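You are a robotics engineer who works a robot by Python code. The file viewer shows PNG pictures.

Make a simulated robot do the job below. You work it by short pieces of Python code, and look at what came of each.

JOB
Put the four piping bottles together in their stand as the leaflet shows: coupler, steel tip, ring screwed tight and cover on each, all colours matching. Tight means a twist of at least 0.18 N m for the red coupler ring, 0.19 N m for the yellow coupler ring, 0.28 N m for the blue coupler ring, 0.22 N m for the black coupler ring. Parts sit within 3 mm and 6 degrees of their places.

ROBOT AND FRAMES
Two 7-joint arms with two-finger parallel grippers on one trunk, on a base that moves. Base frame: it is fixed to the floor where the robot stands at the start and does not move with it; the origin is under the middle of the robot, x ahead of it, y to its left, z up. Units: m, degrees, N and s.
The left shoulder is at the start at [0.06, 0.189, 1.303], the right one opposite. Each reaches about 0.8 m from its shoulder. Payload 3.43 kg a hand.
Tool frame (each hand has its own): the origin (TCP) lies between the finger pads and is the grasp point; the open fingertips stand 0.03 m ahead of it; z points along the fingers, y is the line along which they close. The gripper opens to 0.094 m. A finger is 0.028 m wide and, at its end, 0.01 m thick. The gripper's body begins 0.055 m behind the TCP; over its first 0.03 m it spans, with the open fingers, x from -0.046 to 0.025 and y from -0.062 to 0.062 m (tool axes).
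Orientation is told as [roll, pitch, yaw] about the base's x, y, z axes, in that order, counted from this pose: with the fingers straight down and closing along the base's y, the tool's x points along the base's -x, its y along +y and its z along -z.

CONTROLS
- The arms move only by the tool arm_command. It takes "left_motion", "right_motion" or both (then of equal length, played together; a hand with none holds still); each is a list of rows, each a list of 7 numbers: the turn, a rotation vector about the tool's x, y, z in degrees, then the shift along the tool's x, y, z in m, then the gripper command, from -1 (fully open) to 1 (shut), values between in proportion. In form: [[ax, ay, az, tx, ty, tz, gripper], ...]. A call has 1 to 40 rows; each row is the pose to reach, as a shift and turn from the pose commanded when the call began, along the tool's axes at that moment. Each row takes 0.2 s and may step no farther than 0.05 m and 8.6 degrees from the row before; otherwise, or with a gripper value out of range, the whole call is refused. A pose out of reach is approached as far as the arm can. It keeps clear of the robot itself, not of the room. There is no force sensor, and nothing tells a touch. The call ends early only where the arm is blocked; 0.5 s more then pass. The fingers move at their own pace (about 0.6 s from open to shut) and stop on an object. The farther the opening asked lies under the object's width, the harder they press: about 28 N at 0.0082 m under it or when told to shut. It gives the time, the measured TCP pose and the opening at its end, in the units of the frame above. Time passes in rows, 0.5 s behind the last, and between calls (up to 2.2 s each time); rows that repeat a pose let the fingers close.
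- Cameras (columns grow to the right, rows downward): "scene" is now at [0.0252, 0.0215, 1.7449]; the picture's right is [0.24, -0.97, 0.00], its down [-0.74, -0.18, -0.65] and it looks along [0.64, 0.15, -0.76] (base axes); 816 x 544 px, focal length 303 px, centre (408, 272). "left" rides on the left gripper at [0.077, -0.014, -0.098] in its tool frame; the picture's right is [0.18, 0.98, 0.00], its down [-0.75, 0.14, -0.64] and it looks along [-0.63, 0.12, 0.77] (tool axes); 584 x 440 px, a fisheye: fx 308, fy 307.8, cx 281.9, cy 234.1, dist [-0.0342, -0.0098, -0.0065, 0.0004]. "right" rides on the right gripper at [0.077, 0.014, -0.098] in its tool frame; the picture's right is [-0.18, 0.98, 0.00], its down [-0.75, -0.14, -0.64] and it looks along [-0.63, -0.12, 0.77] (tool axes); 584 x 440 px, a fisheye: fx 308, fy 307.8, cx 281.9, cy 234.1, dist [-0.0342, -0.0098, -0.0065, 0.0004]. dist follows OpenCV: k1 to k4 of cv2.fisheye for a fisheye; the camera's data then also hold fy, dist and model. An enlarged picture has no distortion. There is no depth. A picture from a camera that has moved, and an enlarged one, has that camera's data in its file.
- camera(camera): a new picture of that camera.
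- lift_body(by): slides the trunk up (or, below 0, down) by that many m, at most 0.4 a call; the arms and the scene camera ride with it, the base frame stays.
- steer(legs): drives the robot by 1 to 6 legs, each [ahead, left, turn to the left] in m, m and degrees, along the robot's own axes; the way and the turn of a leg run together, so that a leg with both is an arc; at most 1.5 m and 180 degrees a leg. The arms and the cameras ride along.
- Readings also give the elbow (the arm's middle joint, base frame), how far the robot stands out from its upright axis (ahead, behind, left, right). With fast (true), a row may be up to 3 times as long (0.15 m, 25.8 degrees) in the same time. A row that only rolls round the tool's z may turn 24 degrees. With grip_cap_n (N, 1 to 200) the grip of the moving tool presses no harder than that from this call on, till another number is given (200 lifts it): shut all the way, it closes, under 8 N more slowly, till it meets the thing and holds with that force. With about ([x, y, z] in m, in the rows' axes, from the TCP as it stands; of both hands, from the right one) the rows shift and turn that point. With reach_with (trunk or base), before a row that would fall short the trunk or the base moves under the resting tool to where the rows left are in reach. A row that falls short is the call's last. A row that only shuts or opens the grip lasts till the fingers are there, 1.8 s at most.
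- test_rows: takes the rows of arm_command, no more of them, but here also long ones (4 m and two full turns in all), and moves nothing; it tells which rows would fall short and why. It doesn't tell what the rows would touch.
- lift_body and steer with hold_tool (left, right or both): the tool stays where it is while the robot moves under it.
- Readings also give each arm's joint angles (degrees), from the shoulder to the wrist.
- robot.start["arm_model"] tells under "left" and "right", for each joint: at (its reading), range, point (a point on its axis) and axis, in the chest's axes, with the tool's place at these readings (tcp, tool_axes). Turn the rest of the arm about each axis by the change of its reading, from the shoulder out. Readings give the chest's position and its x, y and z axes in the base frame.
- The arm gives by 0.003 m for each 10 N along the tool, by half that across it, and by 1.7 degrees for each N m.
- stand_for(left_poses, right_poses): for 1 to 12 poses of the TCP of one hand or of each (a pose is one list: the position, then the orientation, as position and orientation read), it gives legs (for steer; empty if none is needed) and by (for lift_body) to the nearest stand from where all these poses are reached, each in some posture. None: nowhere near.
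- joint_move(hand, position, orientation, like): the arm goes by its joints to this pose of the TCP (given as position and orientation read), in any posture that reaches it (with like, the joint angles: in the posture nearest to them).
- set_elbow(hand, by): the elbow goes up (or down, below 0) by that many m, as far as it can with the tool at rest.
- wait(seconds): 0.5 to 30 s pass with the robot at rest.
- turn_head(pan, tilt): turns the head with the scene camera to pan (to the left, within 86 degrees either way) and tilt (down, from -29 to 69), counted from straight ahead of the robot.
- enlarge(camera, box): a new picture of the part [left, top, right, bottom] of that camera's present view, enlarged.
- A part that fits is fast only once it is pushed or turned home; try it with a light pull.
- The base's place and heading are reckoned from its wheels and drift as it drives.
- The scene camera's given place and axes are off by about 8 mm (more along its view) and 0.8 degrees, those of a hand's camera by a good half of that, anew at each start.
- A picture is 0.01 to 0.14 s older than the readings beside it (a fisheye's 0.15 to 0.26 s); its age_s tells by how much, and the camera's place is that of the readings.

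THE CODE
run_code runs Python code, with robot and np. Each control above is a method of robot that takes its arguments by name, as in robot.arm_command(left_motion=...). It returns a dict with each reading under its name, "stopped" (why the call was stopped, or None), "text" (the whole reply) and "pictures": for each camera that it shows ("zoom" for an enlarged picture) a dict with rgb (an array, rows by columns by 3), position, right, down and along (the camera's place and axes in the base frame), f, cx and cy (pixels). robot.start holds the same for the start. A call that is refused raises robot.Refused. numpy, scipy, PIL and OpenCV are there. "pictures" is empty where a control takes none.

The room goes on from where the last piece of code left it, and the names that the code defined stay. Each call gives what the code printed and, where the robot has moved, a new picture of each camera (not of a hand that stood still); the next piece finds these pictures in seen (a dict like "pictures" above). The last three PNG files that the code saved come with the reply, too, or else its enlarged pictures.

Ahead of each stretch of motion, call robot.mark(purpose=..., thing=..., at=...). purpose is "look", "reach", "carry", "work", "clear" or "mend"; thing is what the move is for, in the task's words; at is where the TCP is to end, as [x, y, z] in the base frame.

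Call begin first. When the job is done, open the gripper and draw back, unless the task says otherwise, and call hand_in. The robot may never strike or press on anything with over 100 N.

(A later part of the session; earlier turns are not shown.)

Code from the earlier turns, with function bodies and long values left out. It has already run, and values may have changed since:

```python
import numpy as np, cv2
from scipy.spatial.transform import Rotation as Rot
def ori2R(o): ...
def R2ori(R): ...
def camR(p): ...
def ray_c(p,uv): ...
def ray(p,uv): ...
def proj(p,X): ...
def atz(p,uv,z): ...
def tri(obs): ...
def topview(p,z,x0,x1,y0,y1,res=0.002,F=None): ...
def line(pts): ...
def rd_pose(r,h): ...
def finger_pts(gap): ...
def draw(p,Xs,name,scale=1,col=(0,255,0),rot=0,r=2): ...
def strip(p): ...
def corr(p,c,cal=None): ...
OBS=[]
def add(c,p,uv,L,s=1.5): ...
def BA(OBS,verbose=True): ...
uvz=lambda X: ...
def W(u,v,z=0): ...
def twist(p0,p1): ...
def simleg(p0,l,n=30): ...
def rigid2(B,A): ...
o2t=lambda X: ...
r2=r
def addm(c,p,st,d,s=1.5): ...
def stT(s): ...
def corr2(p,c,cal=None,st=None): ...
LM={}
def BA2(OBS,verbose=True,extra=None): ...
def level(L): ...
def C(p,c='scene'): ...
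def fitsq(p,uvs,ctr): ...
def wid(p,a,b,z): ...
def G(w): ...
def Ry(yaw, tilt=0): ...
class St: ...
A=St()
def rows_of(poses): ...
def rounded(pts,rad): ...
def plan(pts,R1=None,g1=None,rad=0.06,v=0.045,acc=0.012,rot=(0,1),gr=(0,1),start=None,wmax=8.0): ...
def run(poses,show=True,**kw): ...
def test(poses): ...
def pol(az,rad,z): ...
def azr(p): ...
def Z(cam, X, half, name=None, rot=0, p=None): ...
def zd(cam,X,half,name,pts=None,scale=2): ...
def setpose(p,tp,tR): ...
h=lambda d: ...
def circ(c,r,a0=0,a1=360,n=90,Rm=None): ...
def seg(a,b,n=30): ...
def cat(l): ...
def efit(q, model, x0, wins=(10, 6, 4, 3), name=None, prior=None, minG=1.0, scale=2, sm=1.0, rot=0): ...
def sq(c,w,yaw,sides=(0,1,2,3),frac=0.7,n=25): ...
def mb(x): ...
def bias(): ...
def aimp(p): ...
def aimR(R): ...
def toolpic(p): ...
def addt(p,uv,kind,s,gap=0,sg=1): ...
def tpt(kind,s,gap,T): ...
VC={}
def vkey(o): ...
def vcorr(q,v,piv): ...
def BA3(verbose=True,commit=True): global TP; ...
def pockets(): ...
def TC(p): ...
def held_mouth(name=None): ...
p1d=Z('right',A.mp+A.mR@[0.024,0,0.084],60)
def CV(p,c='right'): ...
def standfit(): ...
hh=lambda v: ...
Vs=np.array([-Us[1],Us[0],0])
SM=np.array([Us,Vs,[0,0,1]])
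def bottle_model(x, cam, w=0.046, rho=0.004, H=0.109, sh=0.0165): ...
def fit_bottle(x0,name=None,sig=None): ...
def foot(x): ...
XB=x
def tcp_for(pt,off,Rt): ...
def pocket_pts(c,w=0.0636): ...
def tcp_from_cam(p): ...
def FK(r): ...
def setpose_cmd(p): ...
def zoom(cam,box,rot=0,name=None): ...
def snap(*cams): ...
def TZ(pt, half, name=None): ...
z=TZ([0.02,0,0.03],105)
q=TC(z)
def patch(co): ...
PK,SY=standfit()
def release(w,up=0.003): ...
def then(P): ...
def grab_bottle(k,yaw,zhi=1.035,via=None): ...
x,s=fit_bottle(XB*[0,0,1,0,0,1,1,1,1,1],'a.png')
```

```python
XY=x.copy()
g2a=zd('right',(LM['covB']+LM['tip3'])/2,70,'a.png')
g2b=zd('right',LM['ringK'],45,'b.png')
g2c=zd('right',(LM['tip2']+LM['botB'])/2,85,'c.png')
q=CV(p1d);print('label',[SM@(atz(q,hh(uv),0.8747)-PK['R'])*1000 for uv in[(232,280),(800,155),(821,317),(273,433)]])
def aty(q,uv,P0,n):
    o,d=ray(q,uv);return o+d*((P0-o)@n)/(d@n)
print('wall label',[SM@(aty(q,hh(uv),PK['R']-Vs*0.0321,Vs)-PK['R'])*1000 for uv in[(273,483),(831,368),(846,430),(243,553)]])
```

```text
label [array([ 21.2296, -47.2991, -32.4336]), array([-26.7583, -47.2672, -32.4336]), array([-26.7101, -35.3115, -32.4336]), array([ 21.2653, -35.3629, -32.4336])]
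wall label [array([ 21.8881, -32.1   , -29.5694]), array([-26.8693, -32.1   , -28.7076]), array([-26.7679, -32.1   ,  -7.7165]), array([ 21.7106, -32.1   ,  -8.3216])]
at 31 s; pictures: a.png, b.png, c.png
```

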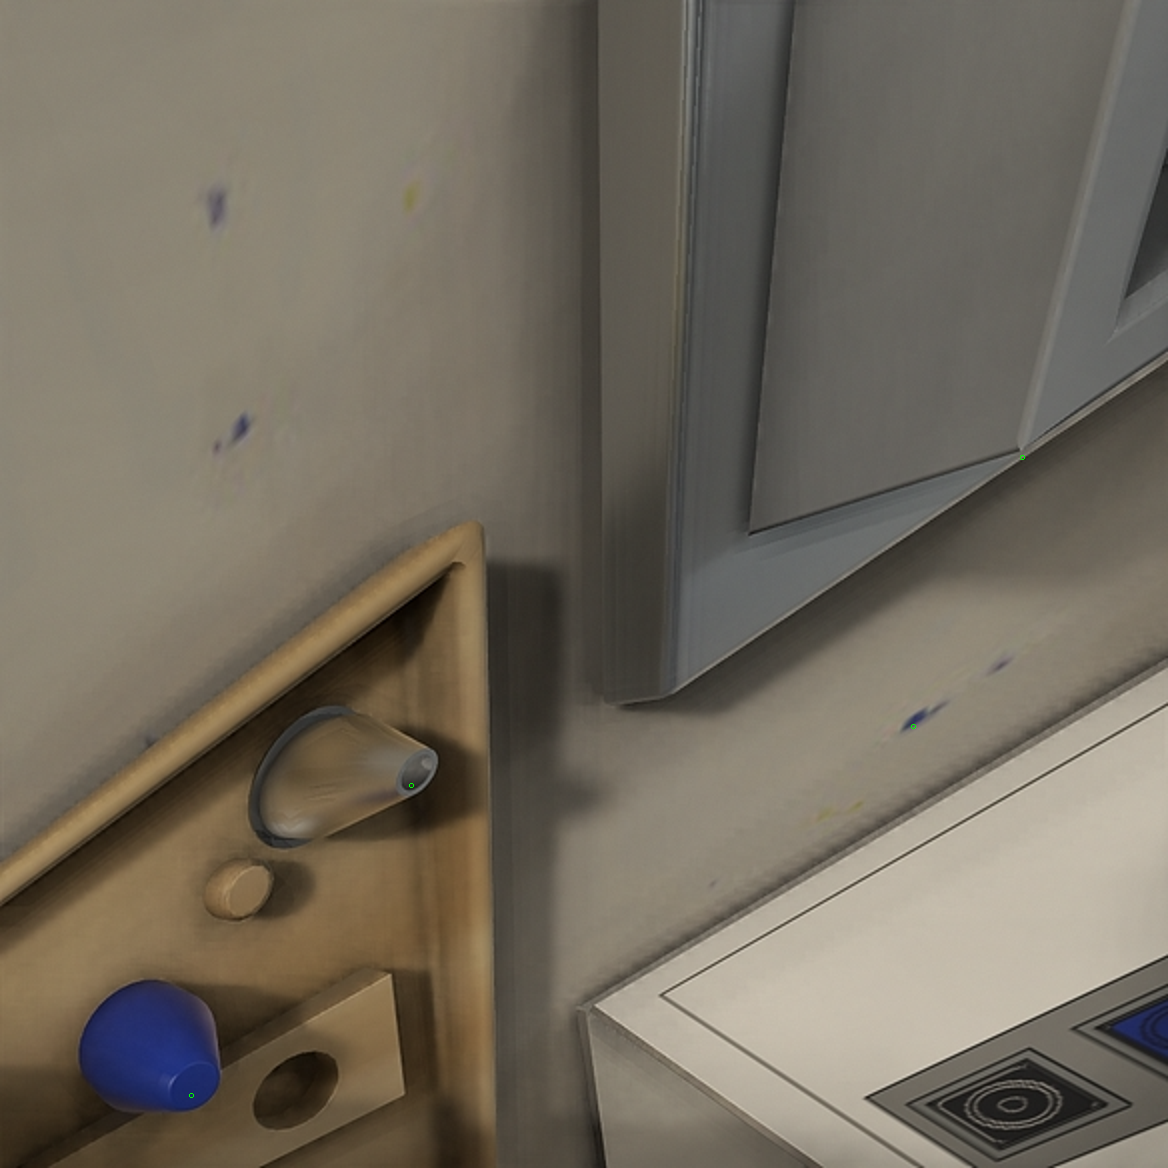

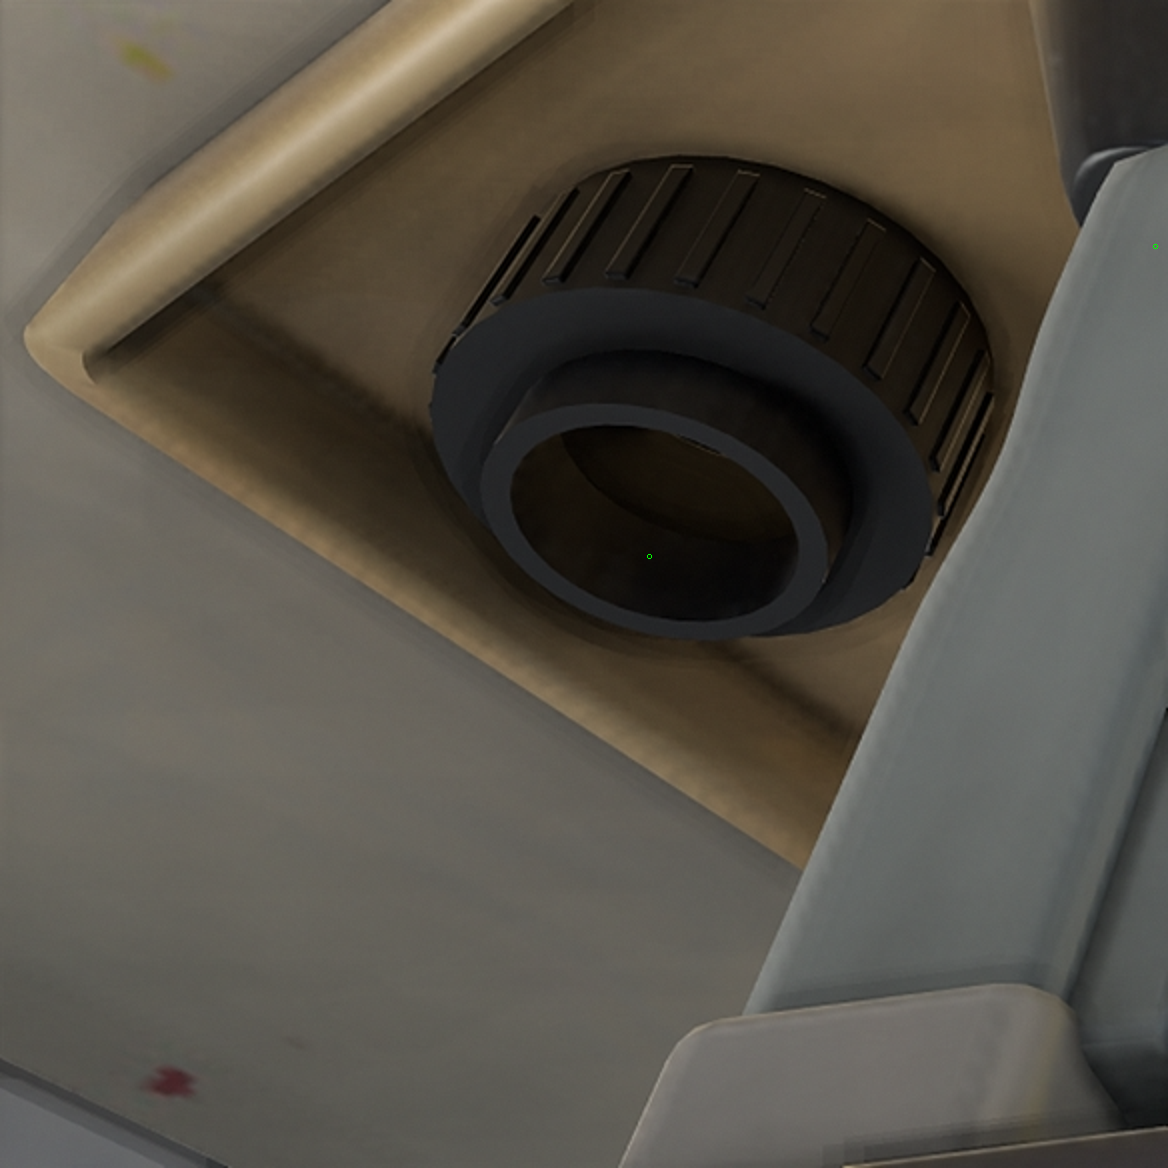

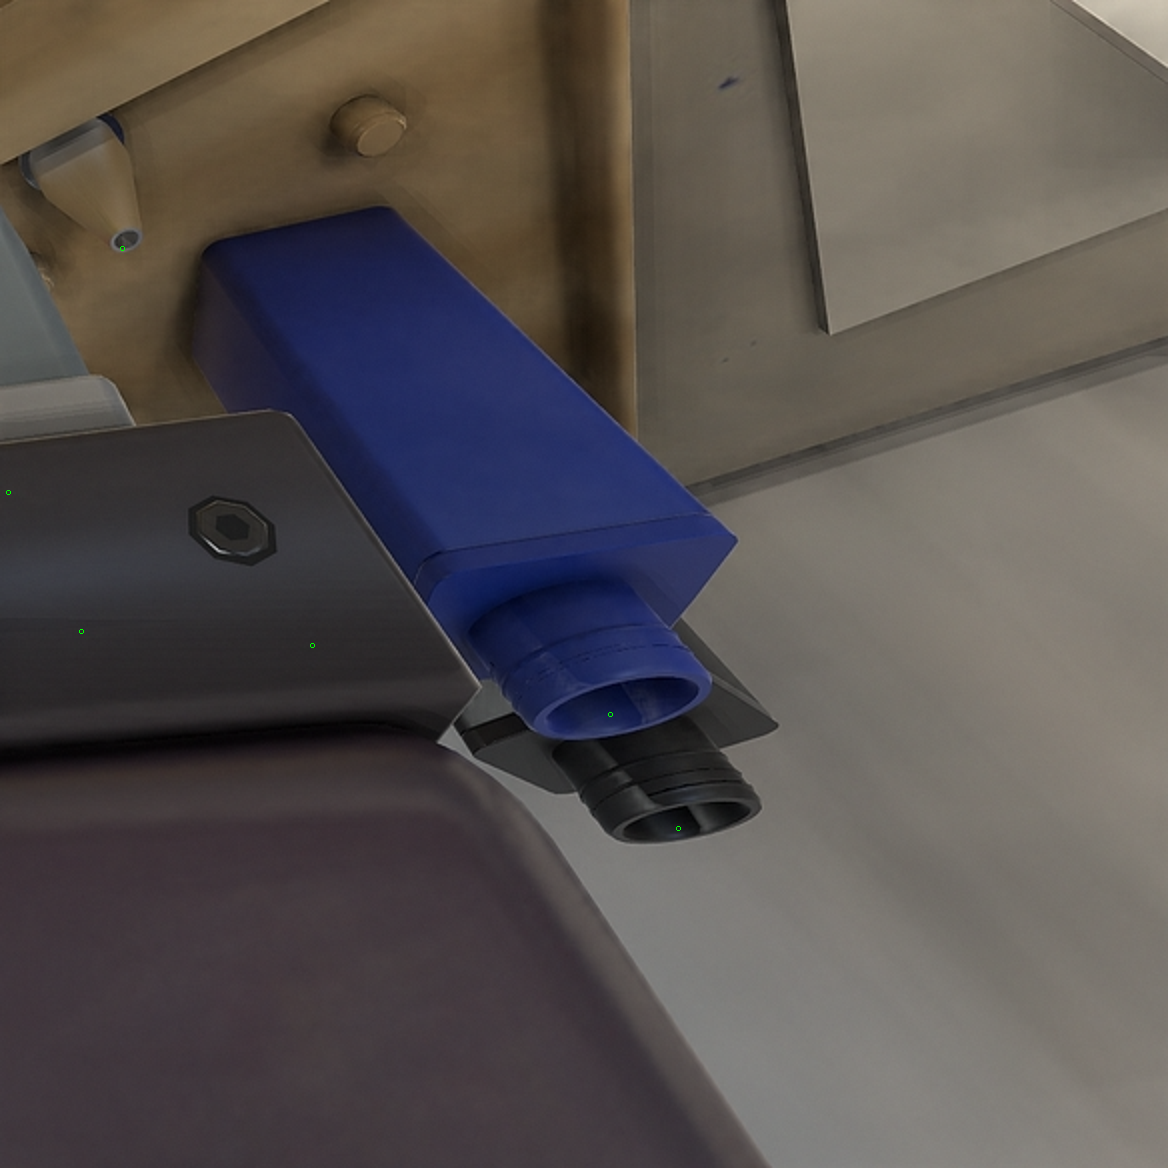

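```python
addm('right',g2a,2,h(dict(tip3=(417,772),covB=(194,1086),kFR=(1021,452),spot4=(915,720))),1)
addm('right',g2b,2,h(dict(ringK=(655,522))),1.5)
addm('right',g2c,2,h(dict(tip2=(126,239),botB=(622,705),botK=(685,820))),1)
sd=BA3();PK,SY=standfit();print(PK,SY)
for k,v in VC.items():
    if k[0]=='right':print(k[0],v[:3]*1000,np.degrees(v[3:]))
Us=np.array([np.cos(np.radians(SY-90)),np.sin(np.radians(SY-90)),0]);Vs=np.array([-Us[1],Us[0],0]);SM=np.array([Us,Vs,[0,0,1]])
setpose(p1d,A.log[2][0].copy(),p1d['tR']);q=CV(p1d)
print('label',[SM@(atz(q,hh(uv),PK['R'][2]-0.0322)-PK['R'])*1000 for uv in[(232,280),(800,155),(821,317),(273,433)]])
print('wall label',[SM@(aty(q,hh(uv),PK['R']-Vs*0.0321,Vs)-PK['R'])*1000 for uv in[(273,483),(831,368),(846,430),(243,553)]])
def carry_bottle(c,x,name,zhi=1.035,via=None):
    ft=foot(x);t1=tcp_for(PK[c]+[0,0,0.004],ft,Ry(SY))
    robot.mark(purpose='carry',thing=name+' bottle into its pocket in the stand',at=[float(t1[0]),float(t1[1]),float(t1[2]-0.036)])
    P=plan([np.r_[A.p[:2],zhi]]+(via or[])+[np.r_[t1[:2],zhi],t1],Ry(SY),rad=0.03,rot=(0.2,0.8))
    t=test(P)
    if 'every row' not in t: print(t);return
    run(P);snap()
carry_bottle('Y',XY,'yellow')
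z=TZ([0.024,0,0.084],60);draw(C(z,'right'),pocket_pts('Y')+pocket_pts('Y',0.0515),'a.png',2)
```

```text
scene [ 3.2667 -1.1385 -8.2852] [ 0.7961 -0.0649  0.4026] sd [2.0301 1.8606 1.6283] [0.1155 0.1214 0.0959]
left [3.1729 1.3018 4.4305] [ 0.2456 -0.2045  0.0383] sd [1.2698 1.2655 1.4746] [0.2496 0.2152 0.1875]
right [ 0.5169 -2.133   2.1968] [0.7637 0.0416 0.4911] sd [0.2139 0.5081 0.8592] [0.0952 0.0646 0.0536]
rms 0.4936707342238206 tool [ 23.7911 -63.0749  21.4543  39.1077  13.3905   0.6547  30.0296] tool rms 0.42422116176855135 view rms 0.470613495018213 1.7470937002246414
stand [ 0.4975  0.3045 -0.8704  0.0848  0.0635] res 0.3284366445447384 0.9062029729030584
{'R': array([0.4155, 0.4017, 0.9062]), 'Y': array([0.4702, 0.3369, 0.9062]), 'B': array([0.5249, 0.272 , 0.9062]), 'K': array([0.5795, 0.2072, 0.9062])} 40.127395125722025
right [0.2117 0.0834 0.0745] [ 0.0334 -0.0494 -0.0181]
right [0.0031 0.1662 0.0727] [ 0.0438 -0.0204  0.0318]
right [-0.5264  0.2049 -0.1956] [-0.0049 -0.0215  0.0004]
right [-0.7239  0.117  -0.6373] [-0.0621  0.0336 -0.0722]
right [ 0.1825 -0.1196  0.0014] [-0.0183  0.0355  0.0075]
right [ 0.8735 -0.1363  0.6335] [ 0.0217 -0.0195  0.017 ]
label [array([ 23.9907, -46.6498, -32.2   ]), array([-23.9336, -46.6873, -32.2   ]), array([-23.9022, -34.7498, -32.2   ]), array([ 24.007 , -34.7317, -32.2   ])]
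wall label [array([ 24.0643, -32.1   , -26.3827]), array([-23.9883, -32.1   , -25.8559]), array([-23.8865, -32.1   ,  -5.0556]), array([ 23.8705, -32.1   ,  -5.3604])]
t 34.0 cmd [0.471  0.3369 0.9938] err mm [0.4963 0.439  1.0121] rot [-0.05  0.22  0.07] gap 0.0501 J [20.3, 48.0, 19.6, 93.3, 0.7, 18.8, 56.0] stop None
at 34 s; pictures: scene, right, a.png
```

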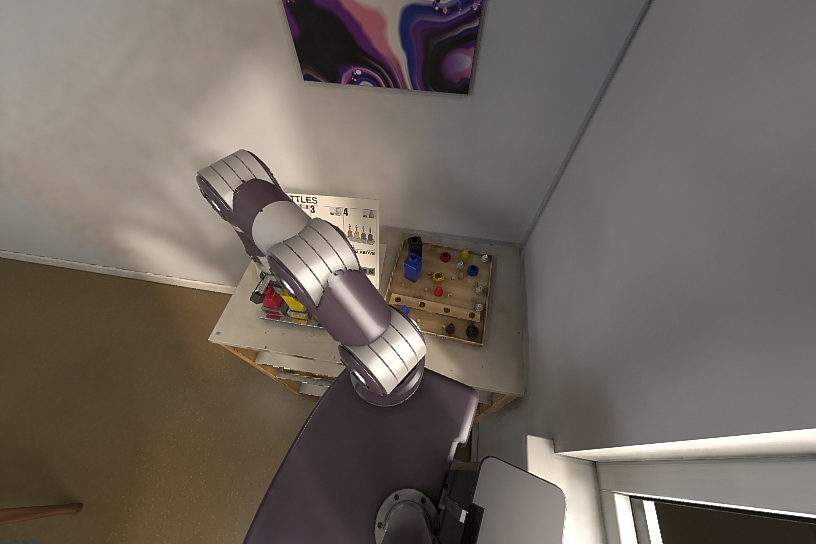

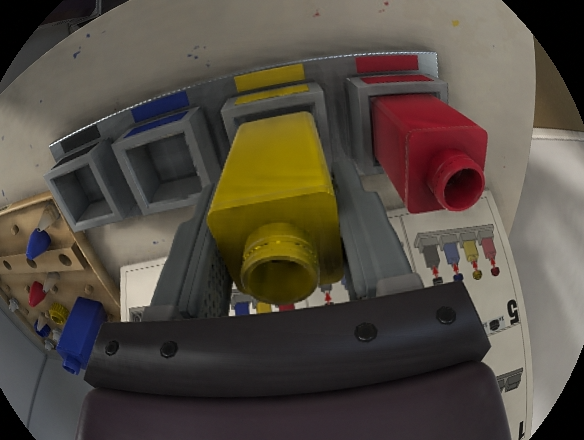

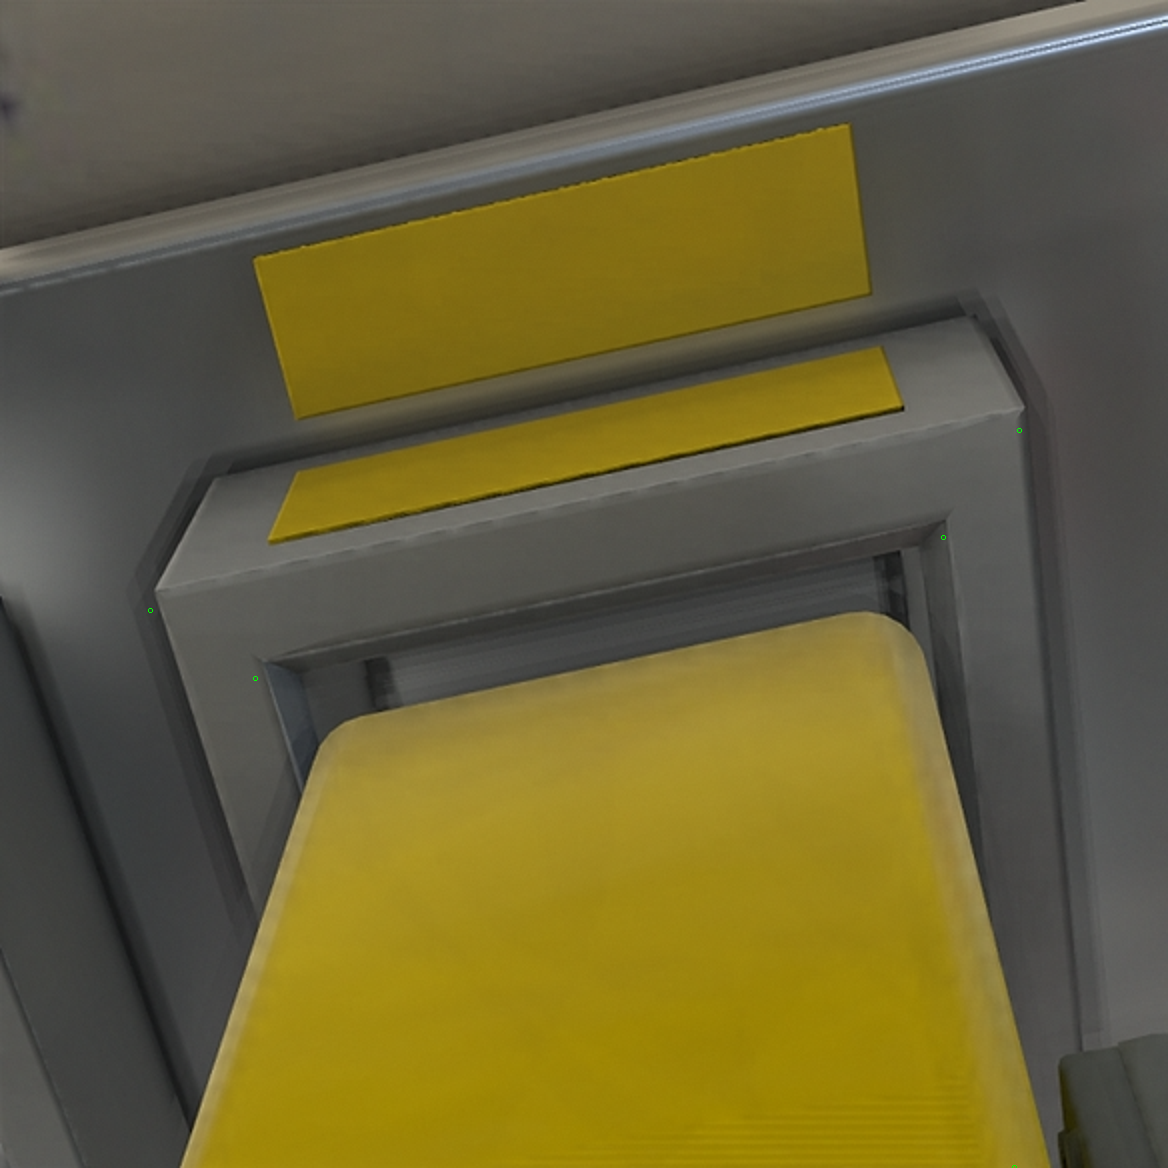

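```python
def rect(pts,n=14,tr=0.12):
    l=[]
    for i in range(4):
        a=np.array(pts[i]);b=np.array(pts[(i+1)%4]);l.append(seg(a+(b-a)*tr,b-(b-a)*tr,n if np.linalg.norm(b-a)<0.03 else 2*n))
    return l
PM=cat(rect([[.024,-.0467,-.0322],[-.024,-.0467,-.0322],[-.024,-.0347,-.0322],[.024,-.0347,-.0322]])+rect([[.024,-.0321,-.026],[-.024,-.0321,-.026],[-.024,-.0321,-.0052],[.024,-.0321,-.0052]])+[seg([.03175,-.030,0],[.03175,-.015,0],14),seg([-.03175,-.030,0],[-.03175,-.015,0],14)])
def fit_pocket(c,name=None):
    Rts=A.R.T@SM.T;c0=A.R.T@(PK[c]-A.p)
    z=TZ(c0+Rts@[0,-0.035,-0.012],60);q=TC(z)
    def m(x):
        Rm=Rot.from_rotvec(x[3:]).as_matrix()@Rts;return PM[0]@Rm.T+x[:3],PM[1]@Rm.T
    x0=np.r_[c0,0,0,0]
    x,s=efit(q,m,x0,wins=(16,10,6,4,3,2),name=name,prior=lambda x:(x-x0)/np.r_[.003,.003,.001,.001,.001,.01])
    print('pocket in tool',x[:3]*1000,'vs model',(x[:3]-c0)*1000,np.degrees(x[3:]),s);return x,s
def seat_bottle(c,xb):
    xp,s=fit_pocket(c,'a.png');xb,s2=fit_bottle(xb);ft=foot(xb);print('foot',ft*1000,s2)
    d=xp[:3]-ft;print('offset',d*1000)
    if s<0.45 or np.abs(d[:2]).max()>0.003: print('check');return
    p0=A.p+A.R@np.r_[d[:2],0]
    P=plan([p0+[0,0,-d[2]+0.001],p0+[0,0,-d[2]-0.0325-0.0035]],v=0.008,acc=0.003,rad=0.002)
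    run(P);snap();xp,s=fit_pocket(c,'b.png');xb,s2=fit_bottle(xb);print('depth',(xb[2]+0.109-xp[2])*1000)
seat_bottle('Y',XY)
```

```text
pocket in tool [ 1.1471  0.642  89.4537] vs model [0.5421 0.1106 1.8688] [-0.0159  0.3345 -0.0087] 0.9948979591836735
foot [-0.2852  0.4451 85.4722] 0.8
offset [1.4323 0.1969 3.9815]
t 36.0 cmd [0.4698 0.3361 0.9538] err mm [0.4183 0.6116 7.6936] rot [-0.02 -0.28 -0.13] gap 0.0501 J [19.7, 53.7, 20.4, 89.2, -1.0, 16.7, 58.3] stop None
pocket in tool [-1.7272  0.1207 53.3374] vs model [-0.8999 -0.2137  5.734 ] [-0.227   1.4324 -0.0527] 0.7397959183673469
depth 31.716859543299385
at 36 s; pictures: scene, right, a.png, b.png
```

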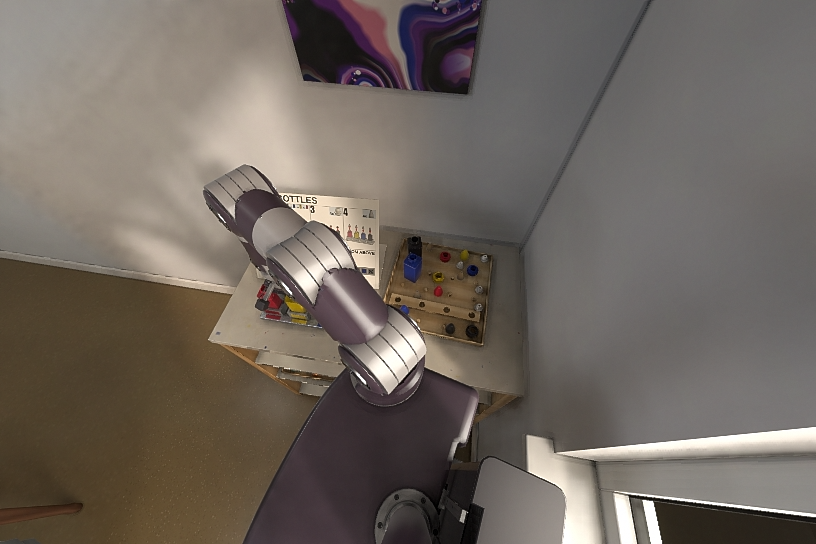

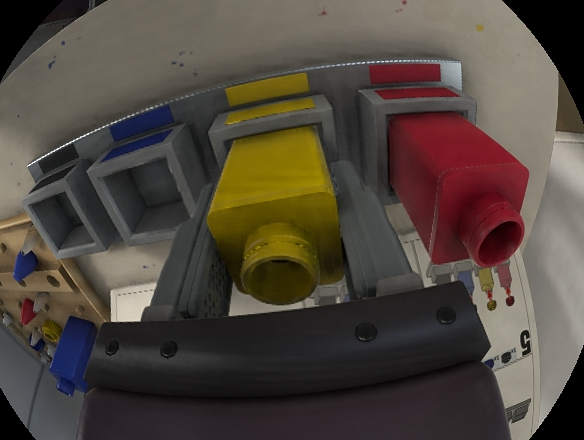

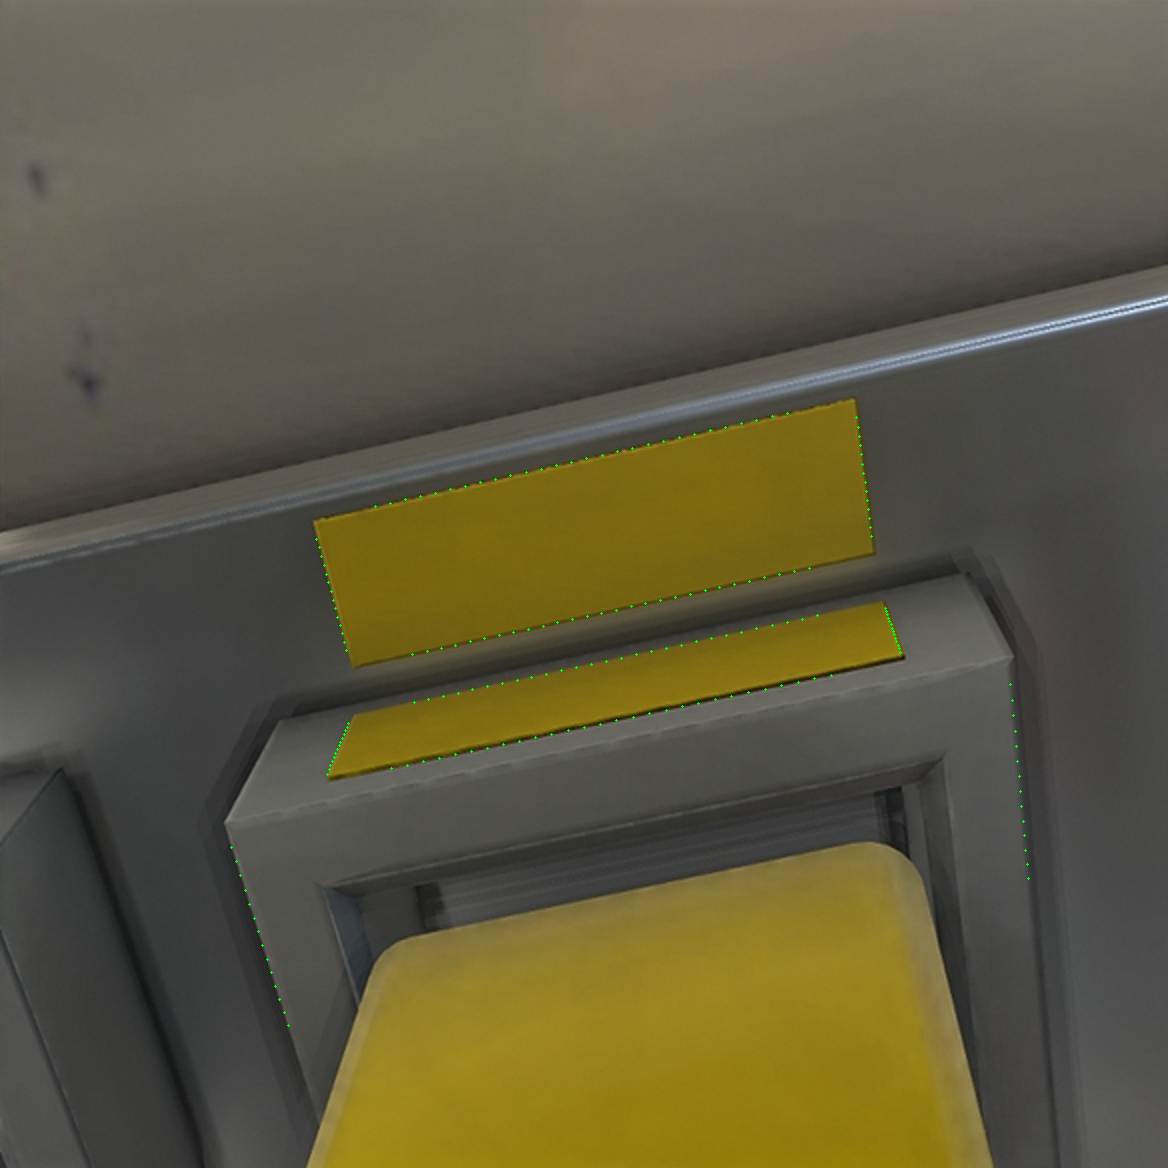

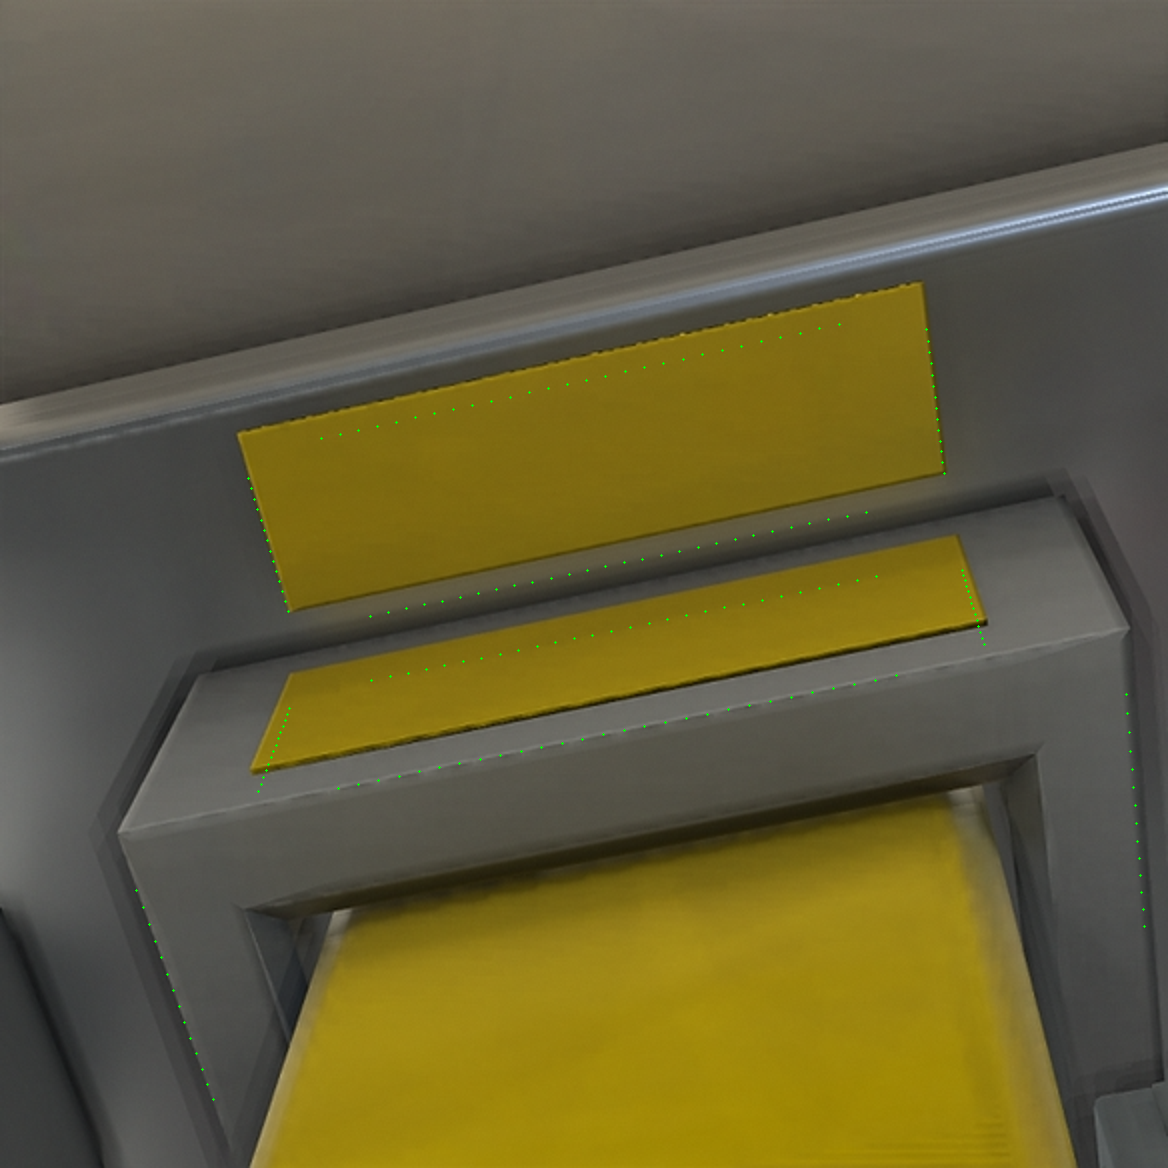

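```python
def fit_pocket(c,name=None,dz=0):
    Rts=A.R.T@SM.T;c0=A.R.T@(PK[c]-A.p)
    z=TZ(c0+Rts@[0,-0.035,-0.012]+[0,0,dz],60);q=TC(z)
    def m(x):
        Rm=Rot.from_rotvec(x[3:]).as_matrix()@Rts;return PM[0]@Rm.T+x[:3],PM[1]@Rm.T
    best=None
    for dx in(0,0.0015,-0.0015):
        x0=np.r_[c0+[dx,0,dz],0,0,0]
        x,s=efit(q,m,x0,wins=(10,6,4,3,2),prior=lambda x:(x-x0)/np.r_[.003,.003,.001,.0002,.0002,.01])
        if best is None or s>best[1]: best=(x,s)
        if s>0.9: break
    x,s=best
    if name: efit(q,m,x,wins=(2,),name=name,prior=lambda y:(y-x)/1e-5)
    print('pocket in tool',x[:3]*1000,'vs model',(x[:3]-c0)*1000,np.degrees(x[3:]),s);return x,s
xp,s=fit_pocket('Y',None,0.005);xb,s2=fit_bottle(XY);print('depth',(foot(xb)[2]-xp[2])*1000,xb*1000)
grab_bottle('botB',17.2,via=[np.r_[0.70,0.21,1.055]])
XBl,s=fit_bottle(XB*[0,0,1,0,0,1,1,1,1,1],'a.png');print(XBl*1000,s,foot(XBl)*1000)
```

```text
pocket in tool [ 0.2237  0.1979 52.9393] vs model [ 1.0511 -0.1365  5.3359] [-0.0018  0.4947 -0.0197] 1.0
depth 30.050371061031292 [  1.6926  -0.0788 -26.4053  -3.7088   1.7178  46.077    7.1971 109.3958  14.9055  10.8312]
t 40.2 cmd [0.8213 0.2141 0.9485] err mm [ 3.4213  3.9458 42.6   ] rot [-0.72  0.62  0.2 ] gap 0.068 J [74.6, 49.6, 20.3, 88.4, -0.1, 22.5, 25.3] stop stopped in row 16 (right hand): the arm was blocked; the commanded pose is now the measured one
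clock: 40.2
left_position: [-0.1376, 0.0922, 1.1099]
left_orientation: [0.0, 0.2, 117.1]
left_finger_gap: 0.0941
left_joint angles: [17.8, 41.6, 11.7, 85.4, 0.0, 41.3, -17.8]
left_elbow: [0.0041, -0.0562, 1.4964]
right_position: [0.8247, 0.218, 0.9911]
right_orientation: [-0.5, 0.8, 17.4]
right_finger_gap: 0.068
right_joint angles: [74.6, 49.6, 20.3, 88.4, -0.1, 22.5, 25.3]
right_elbow: [0.7285, 0.1281, 1.4357]
right joints allow a turn about the tool's z of: [140.0, -190.0]
trunk travel left (down, up): [-0.883, 0.107]
robot x, y, heading: [0.3797, -0.2017, 117.0]
stands out: [0.548, 0.256, 0.389, 0.638]
chest position: [0.3811, -0.1991, 1.3101]
chest axes: [[-0.4557, 0.8901, -0.001], [-0.8901, -0.4557, 0.001], [0.0005, 0.0013, 1.0]]
head pan, tilt: [-66.9, 58.0]
stopped in row 16 (right hand): the arm was blocked; the commanded pose is now the measured one
Traceback (most recent call last):
  File "code47", line 17, in <module>
    grab_bottle('botB',17.2,via=[np.r_[0.70,0.21,1.055]])
    ~~~~~~~~~~~^^^^^^^^^^^^^^^^^^^^^^^^^^^^^^^^^^^^^^^^^^
  File "code43", line 17, in grab_bottle
    run(P);snap()
    ~~~^^^
  File "code21", line 41, in run
    print(r['text']);raise RuntimeError('stopped')
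                     ^^^^^^^^^^^^^^^^^^^^^^^^^^^^^
RuntimeError: stopped
at 40 s; pictures: scene, right, 113_zoom.png, 114_zoom.png
```

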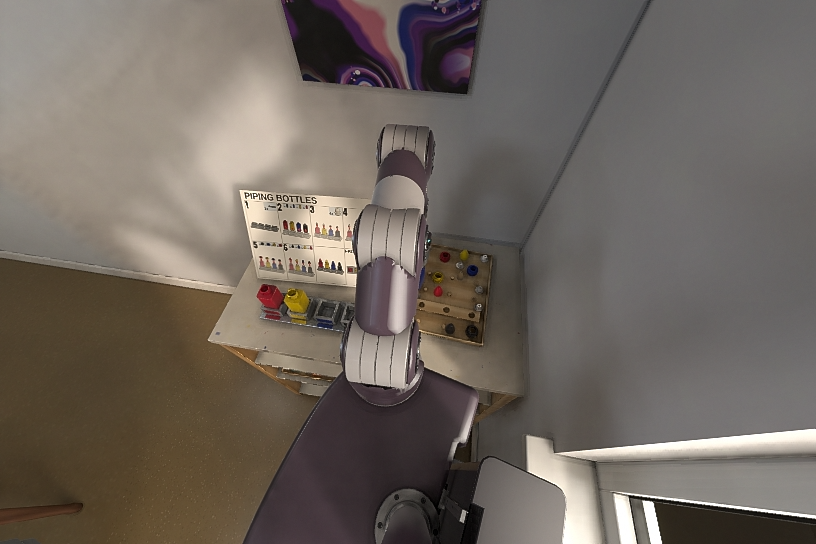

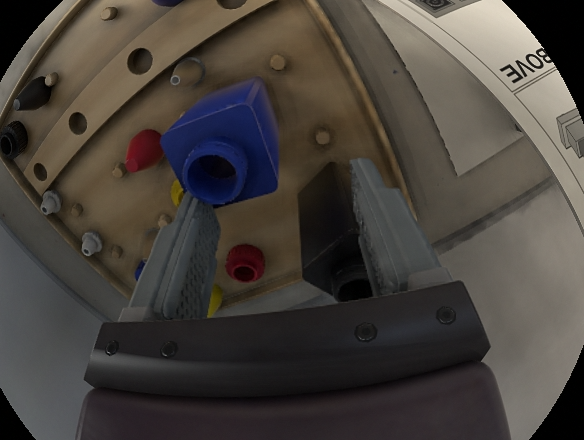

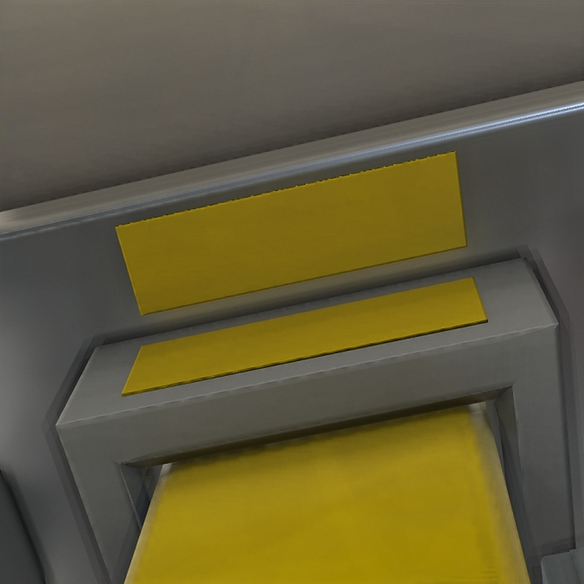

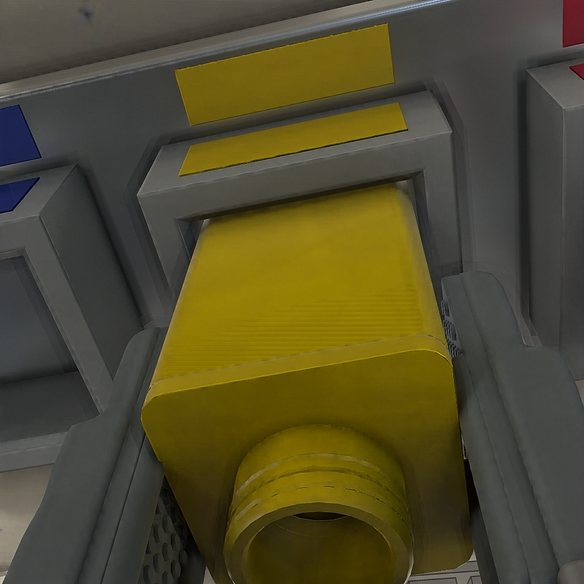

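```python
A.mp,A.mR=rd_pose(A.r,'right');print(FK(A.r)[0],A.mp)
A.p=A.mp.copy();A.R=A.mR.copy();A.g=G(0.068)
snap('right','scene')
m1=zoom('right',[130,50,330,250]);draw(C(m1,'right'),list(LM.values()),'a.png',2)
m2=zoom('right',[270,130,430,310]);draw(C(m2,'right'),list(LM.values()),'b.png',2)
m3=zoom('right',[0,0,260,300]);draw(C(m3,'right'),list(LM.values()),'c.png',2)
p=A.log[-2][0];A0=(A.log[-2][0],A.log[-2][1],A.log[-2][2]);tgt=np.r_[LM['botB'][:2],0.9485]
P=plan([np.r_[p[:2],1.055],np.r_[0.70,0.21,1.055],np.r_[tgt[:2],1.055],tgt],Ry(17.2),G(0.068),rad=0.035,rot=(0.2,0.75),start=A0)
for i,(a,b,c_) in enumerate(P):print(i+1,a,R2ori(b).round(1))
```

```text
[0.8265 0.2167 0.991 ] [0.8247 0.218  0.9911]
1 [0.4698 0.3361 0.965 ] [ 0.   0.  40.1]
2 [0.4698 0.3361 0.9851] [ 0.   0.  40.1]
3 [0.4698 0.3361 1.0169] [ 0.   0.  40.1]
4 [0.4864 0.327  1.0525] [ 0.   0.  40.1]
5 [0.5248 0.3059 1.055 ] [ 0.   0.  37.5]
6 [0.5636 0.2847 1.055 ] [ 0.   0.  34.2]
7 [0.6023 0.2635 1.055 ] [ 0.   0.  30.9]
8 [0.641  0.2423 1.055 ] [ 0.   0.  27.6]
9 [0.68   0.2216 1.055 ] [ 0.   0.  24.3]
10 [0.7227 0.2113 1.055 ] [ 0.   0.  21.1]
11 [0.7668 0.2122 1.055 ] [ 0.   0.  17.8]
12 [0.8097 0.2137 1.0487] [ 0.   0.  17.2]
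13 [0.8213 0.2141 1.0085] [ 0.   0.  17.2]
14 [0.8213 0.2141 0.9768] [ 0.   0.  17.2]
15 [0.8213 0.2141 0.9567] [ 0.   0.  17.2]
16 [0.8213 0.2141 0.9485] [ 0.   0.  17.2]
at 40 s; pictures: a.png, b.png, c.png
```

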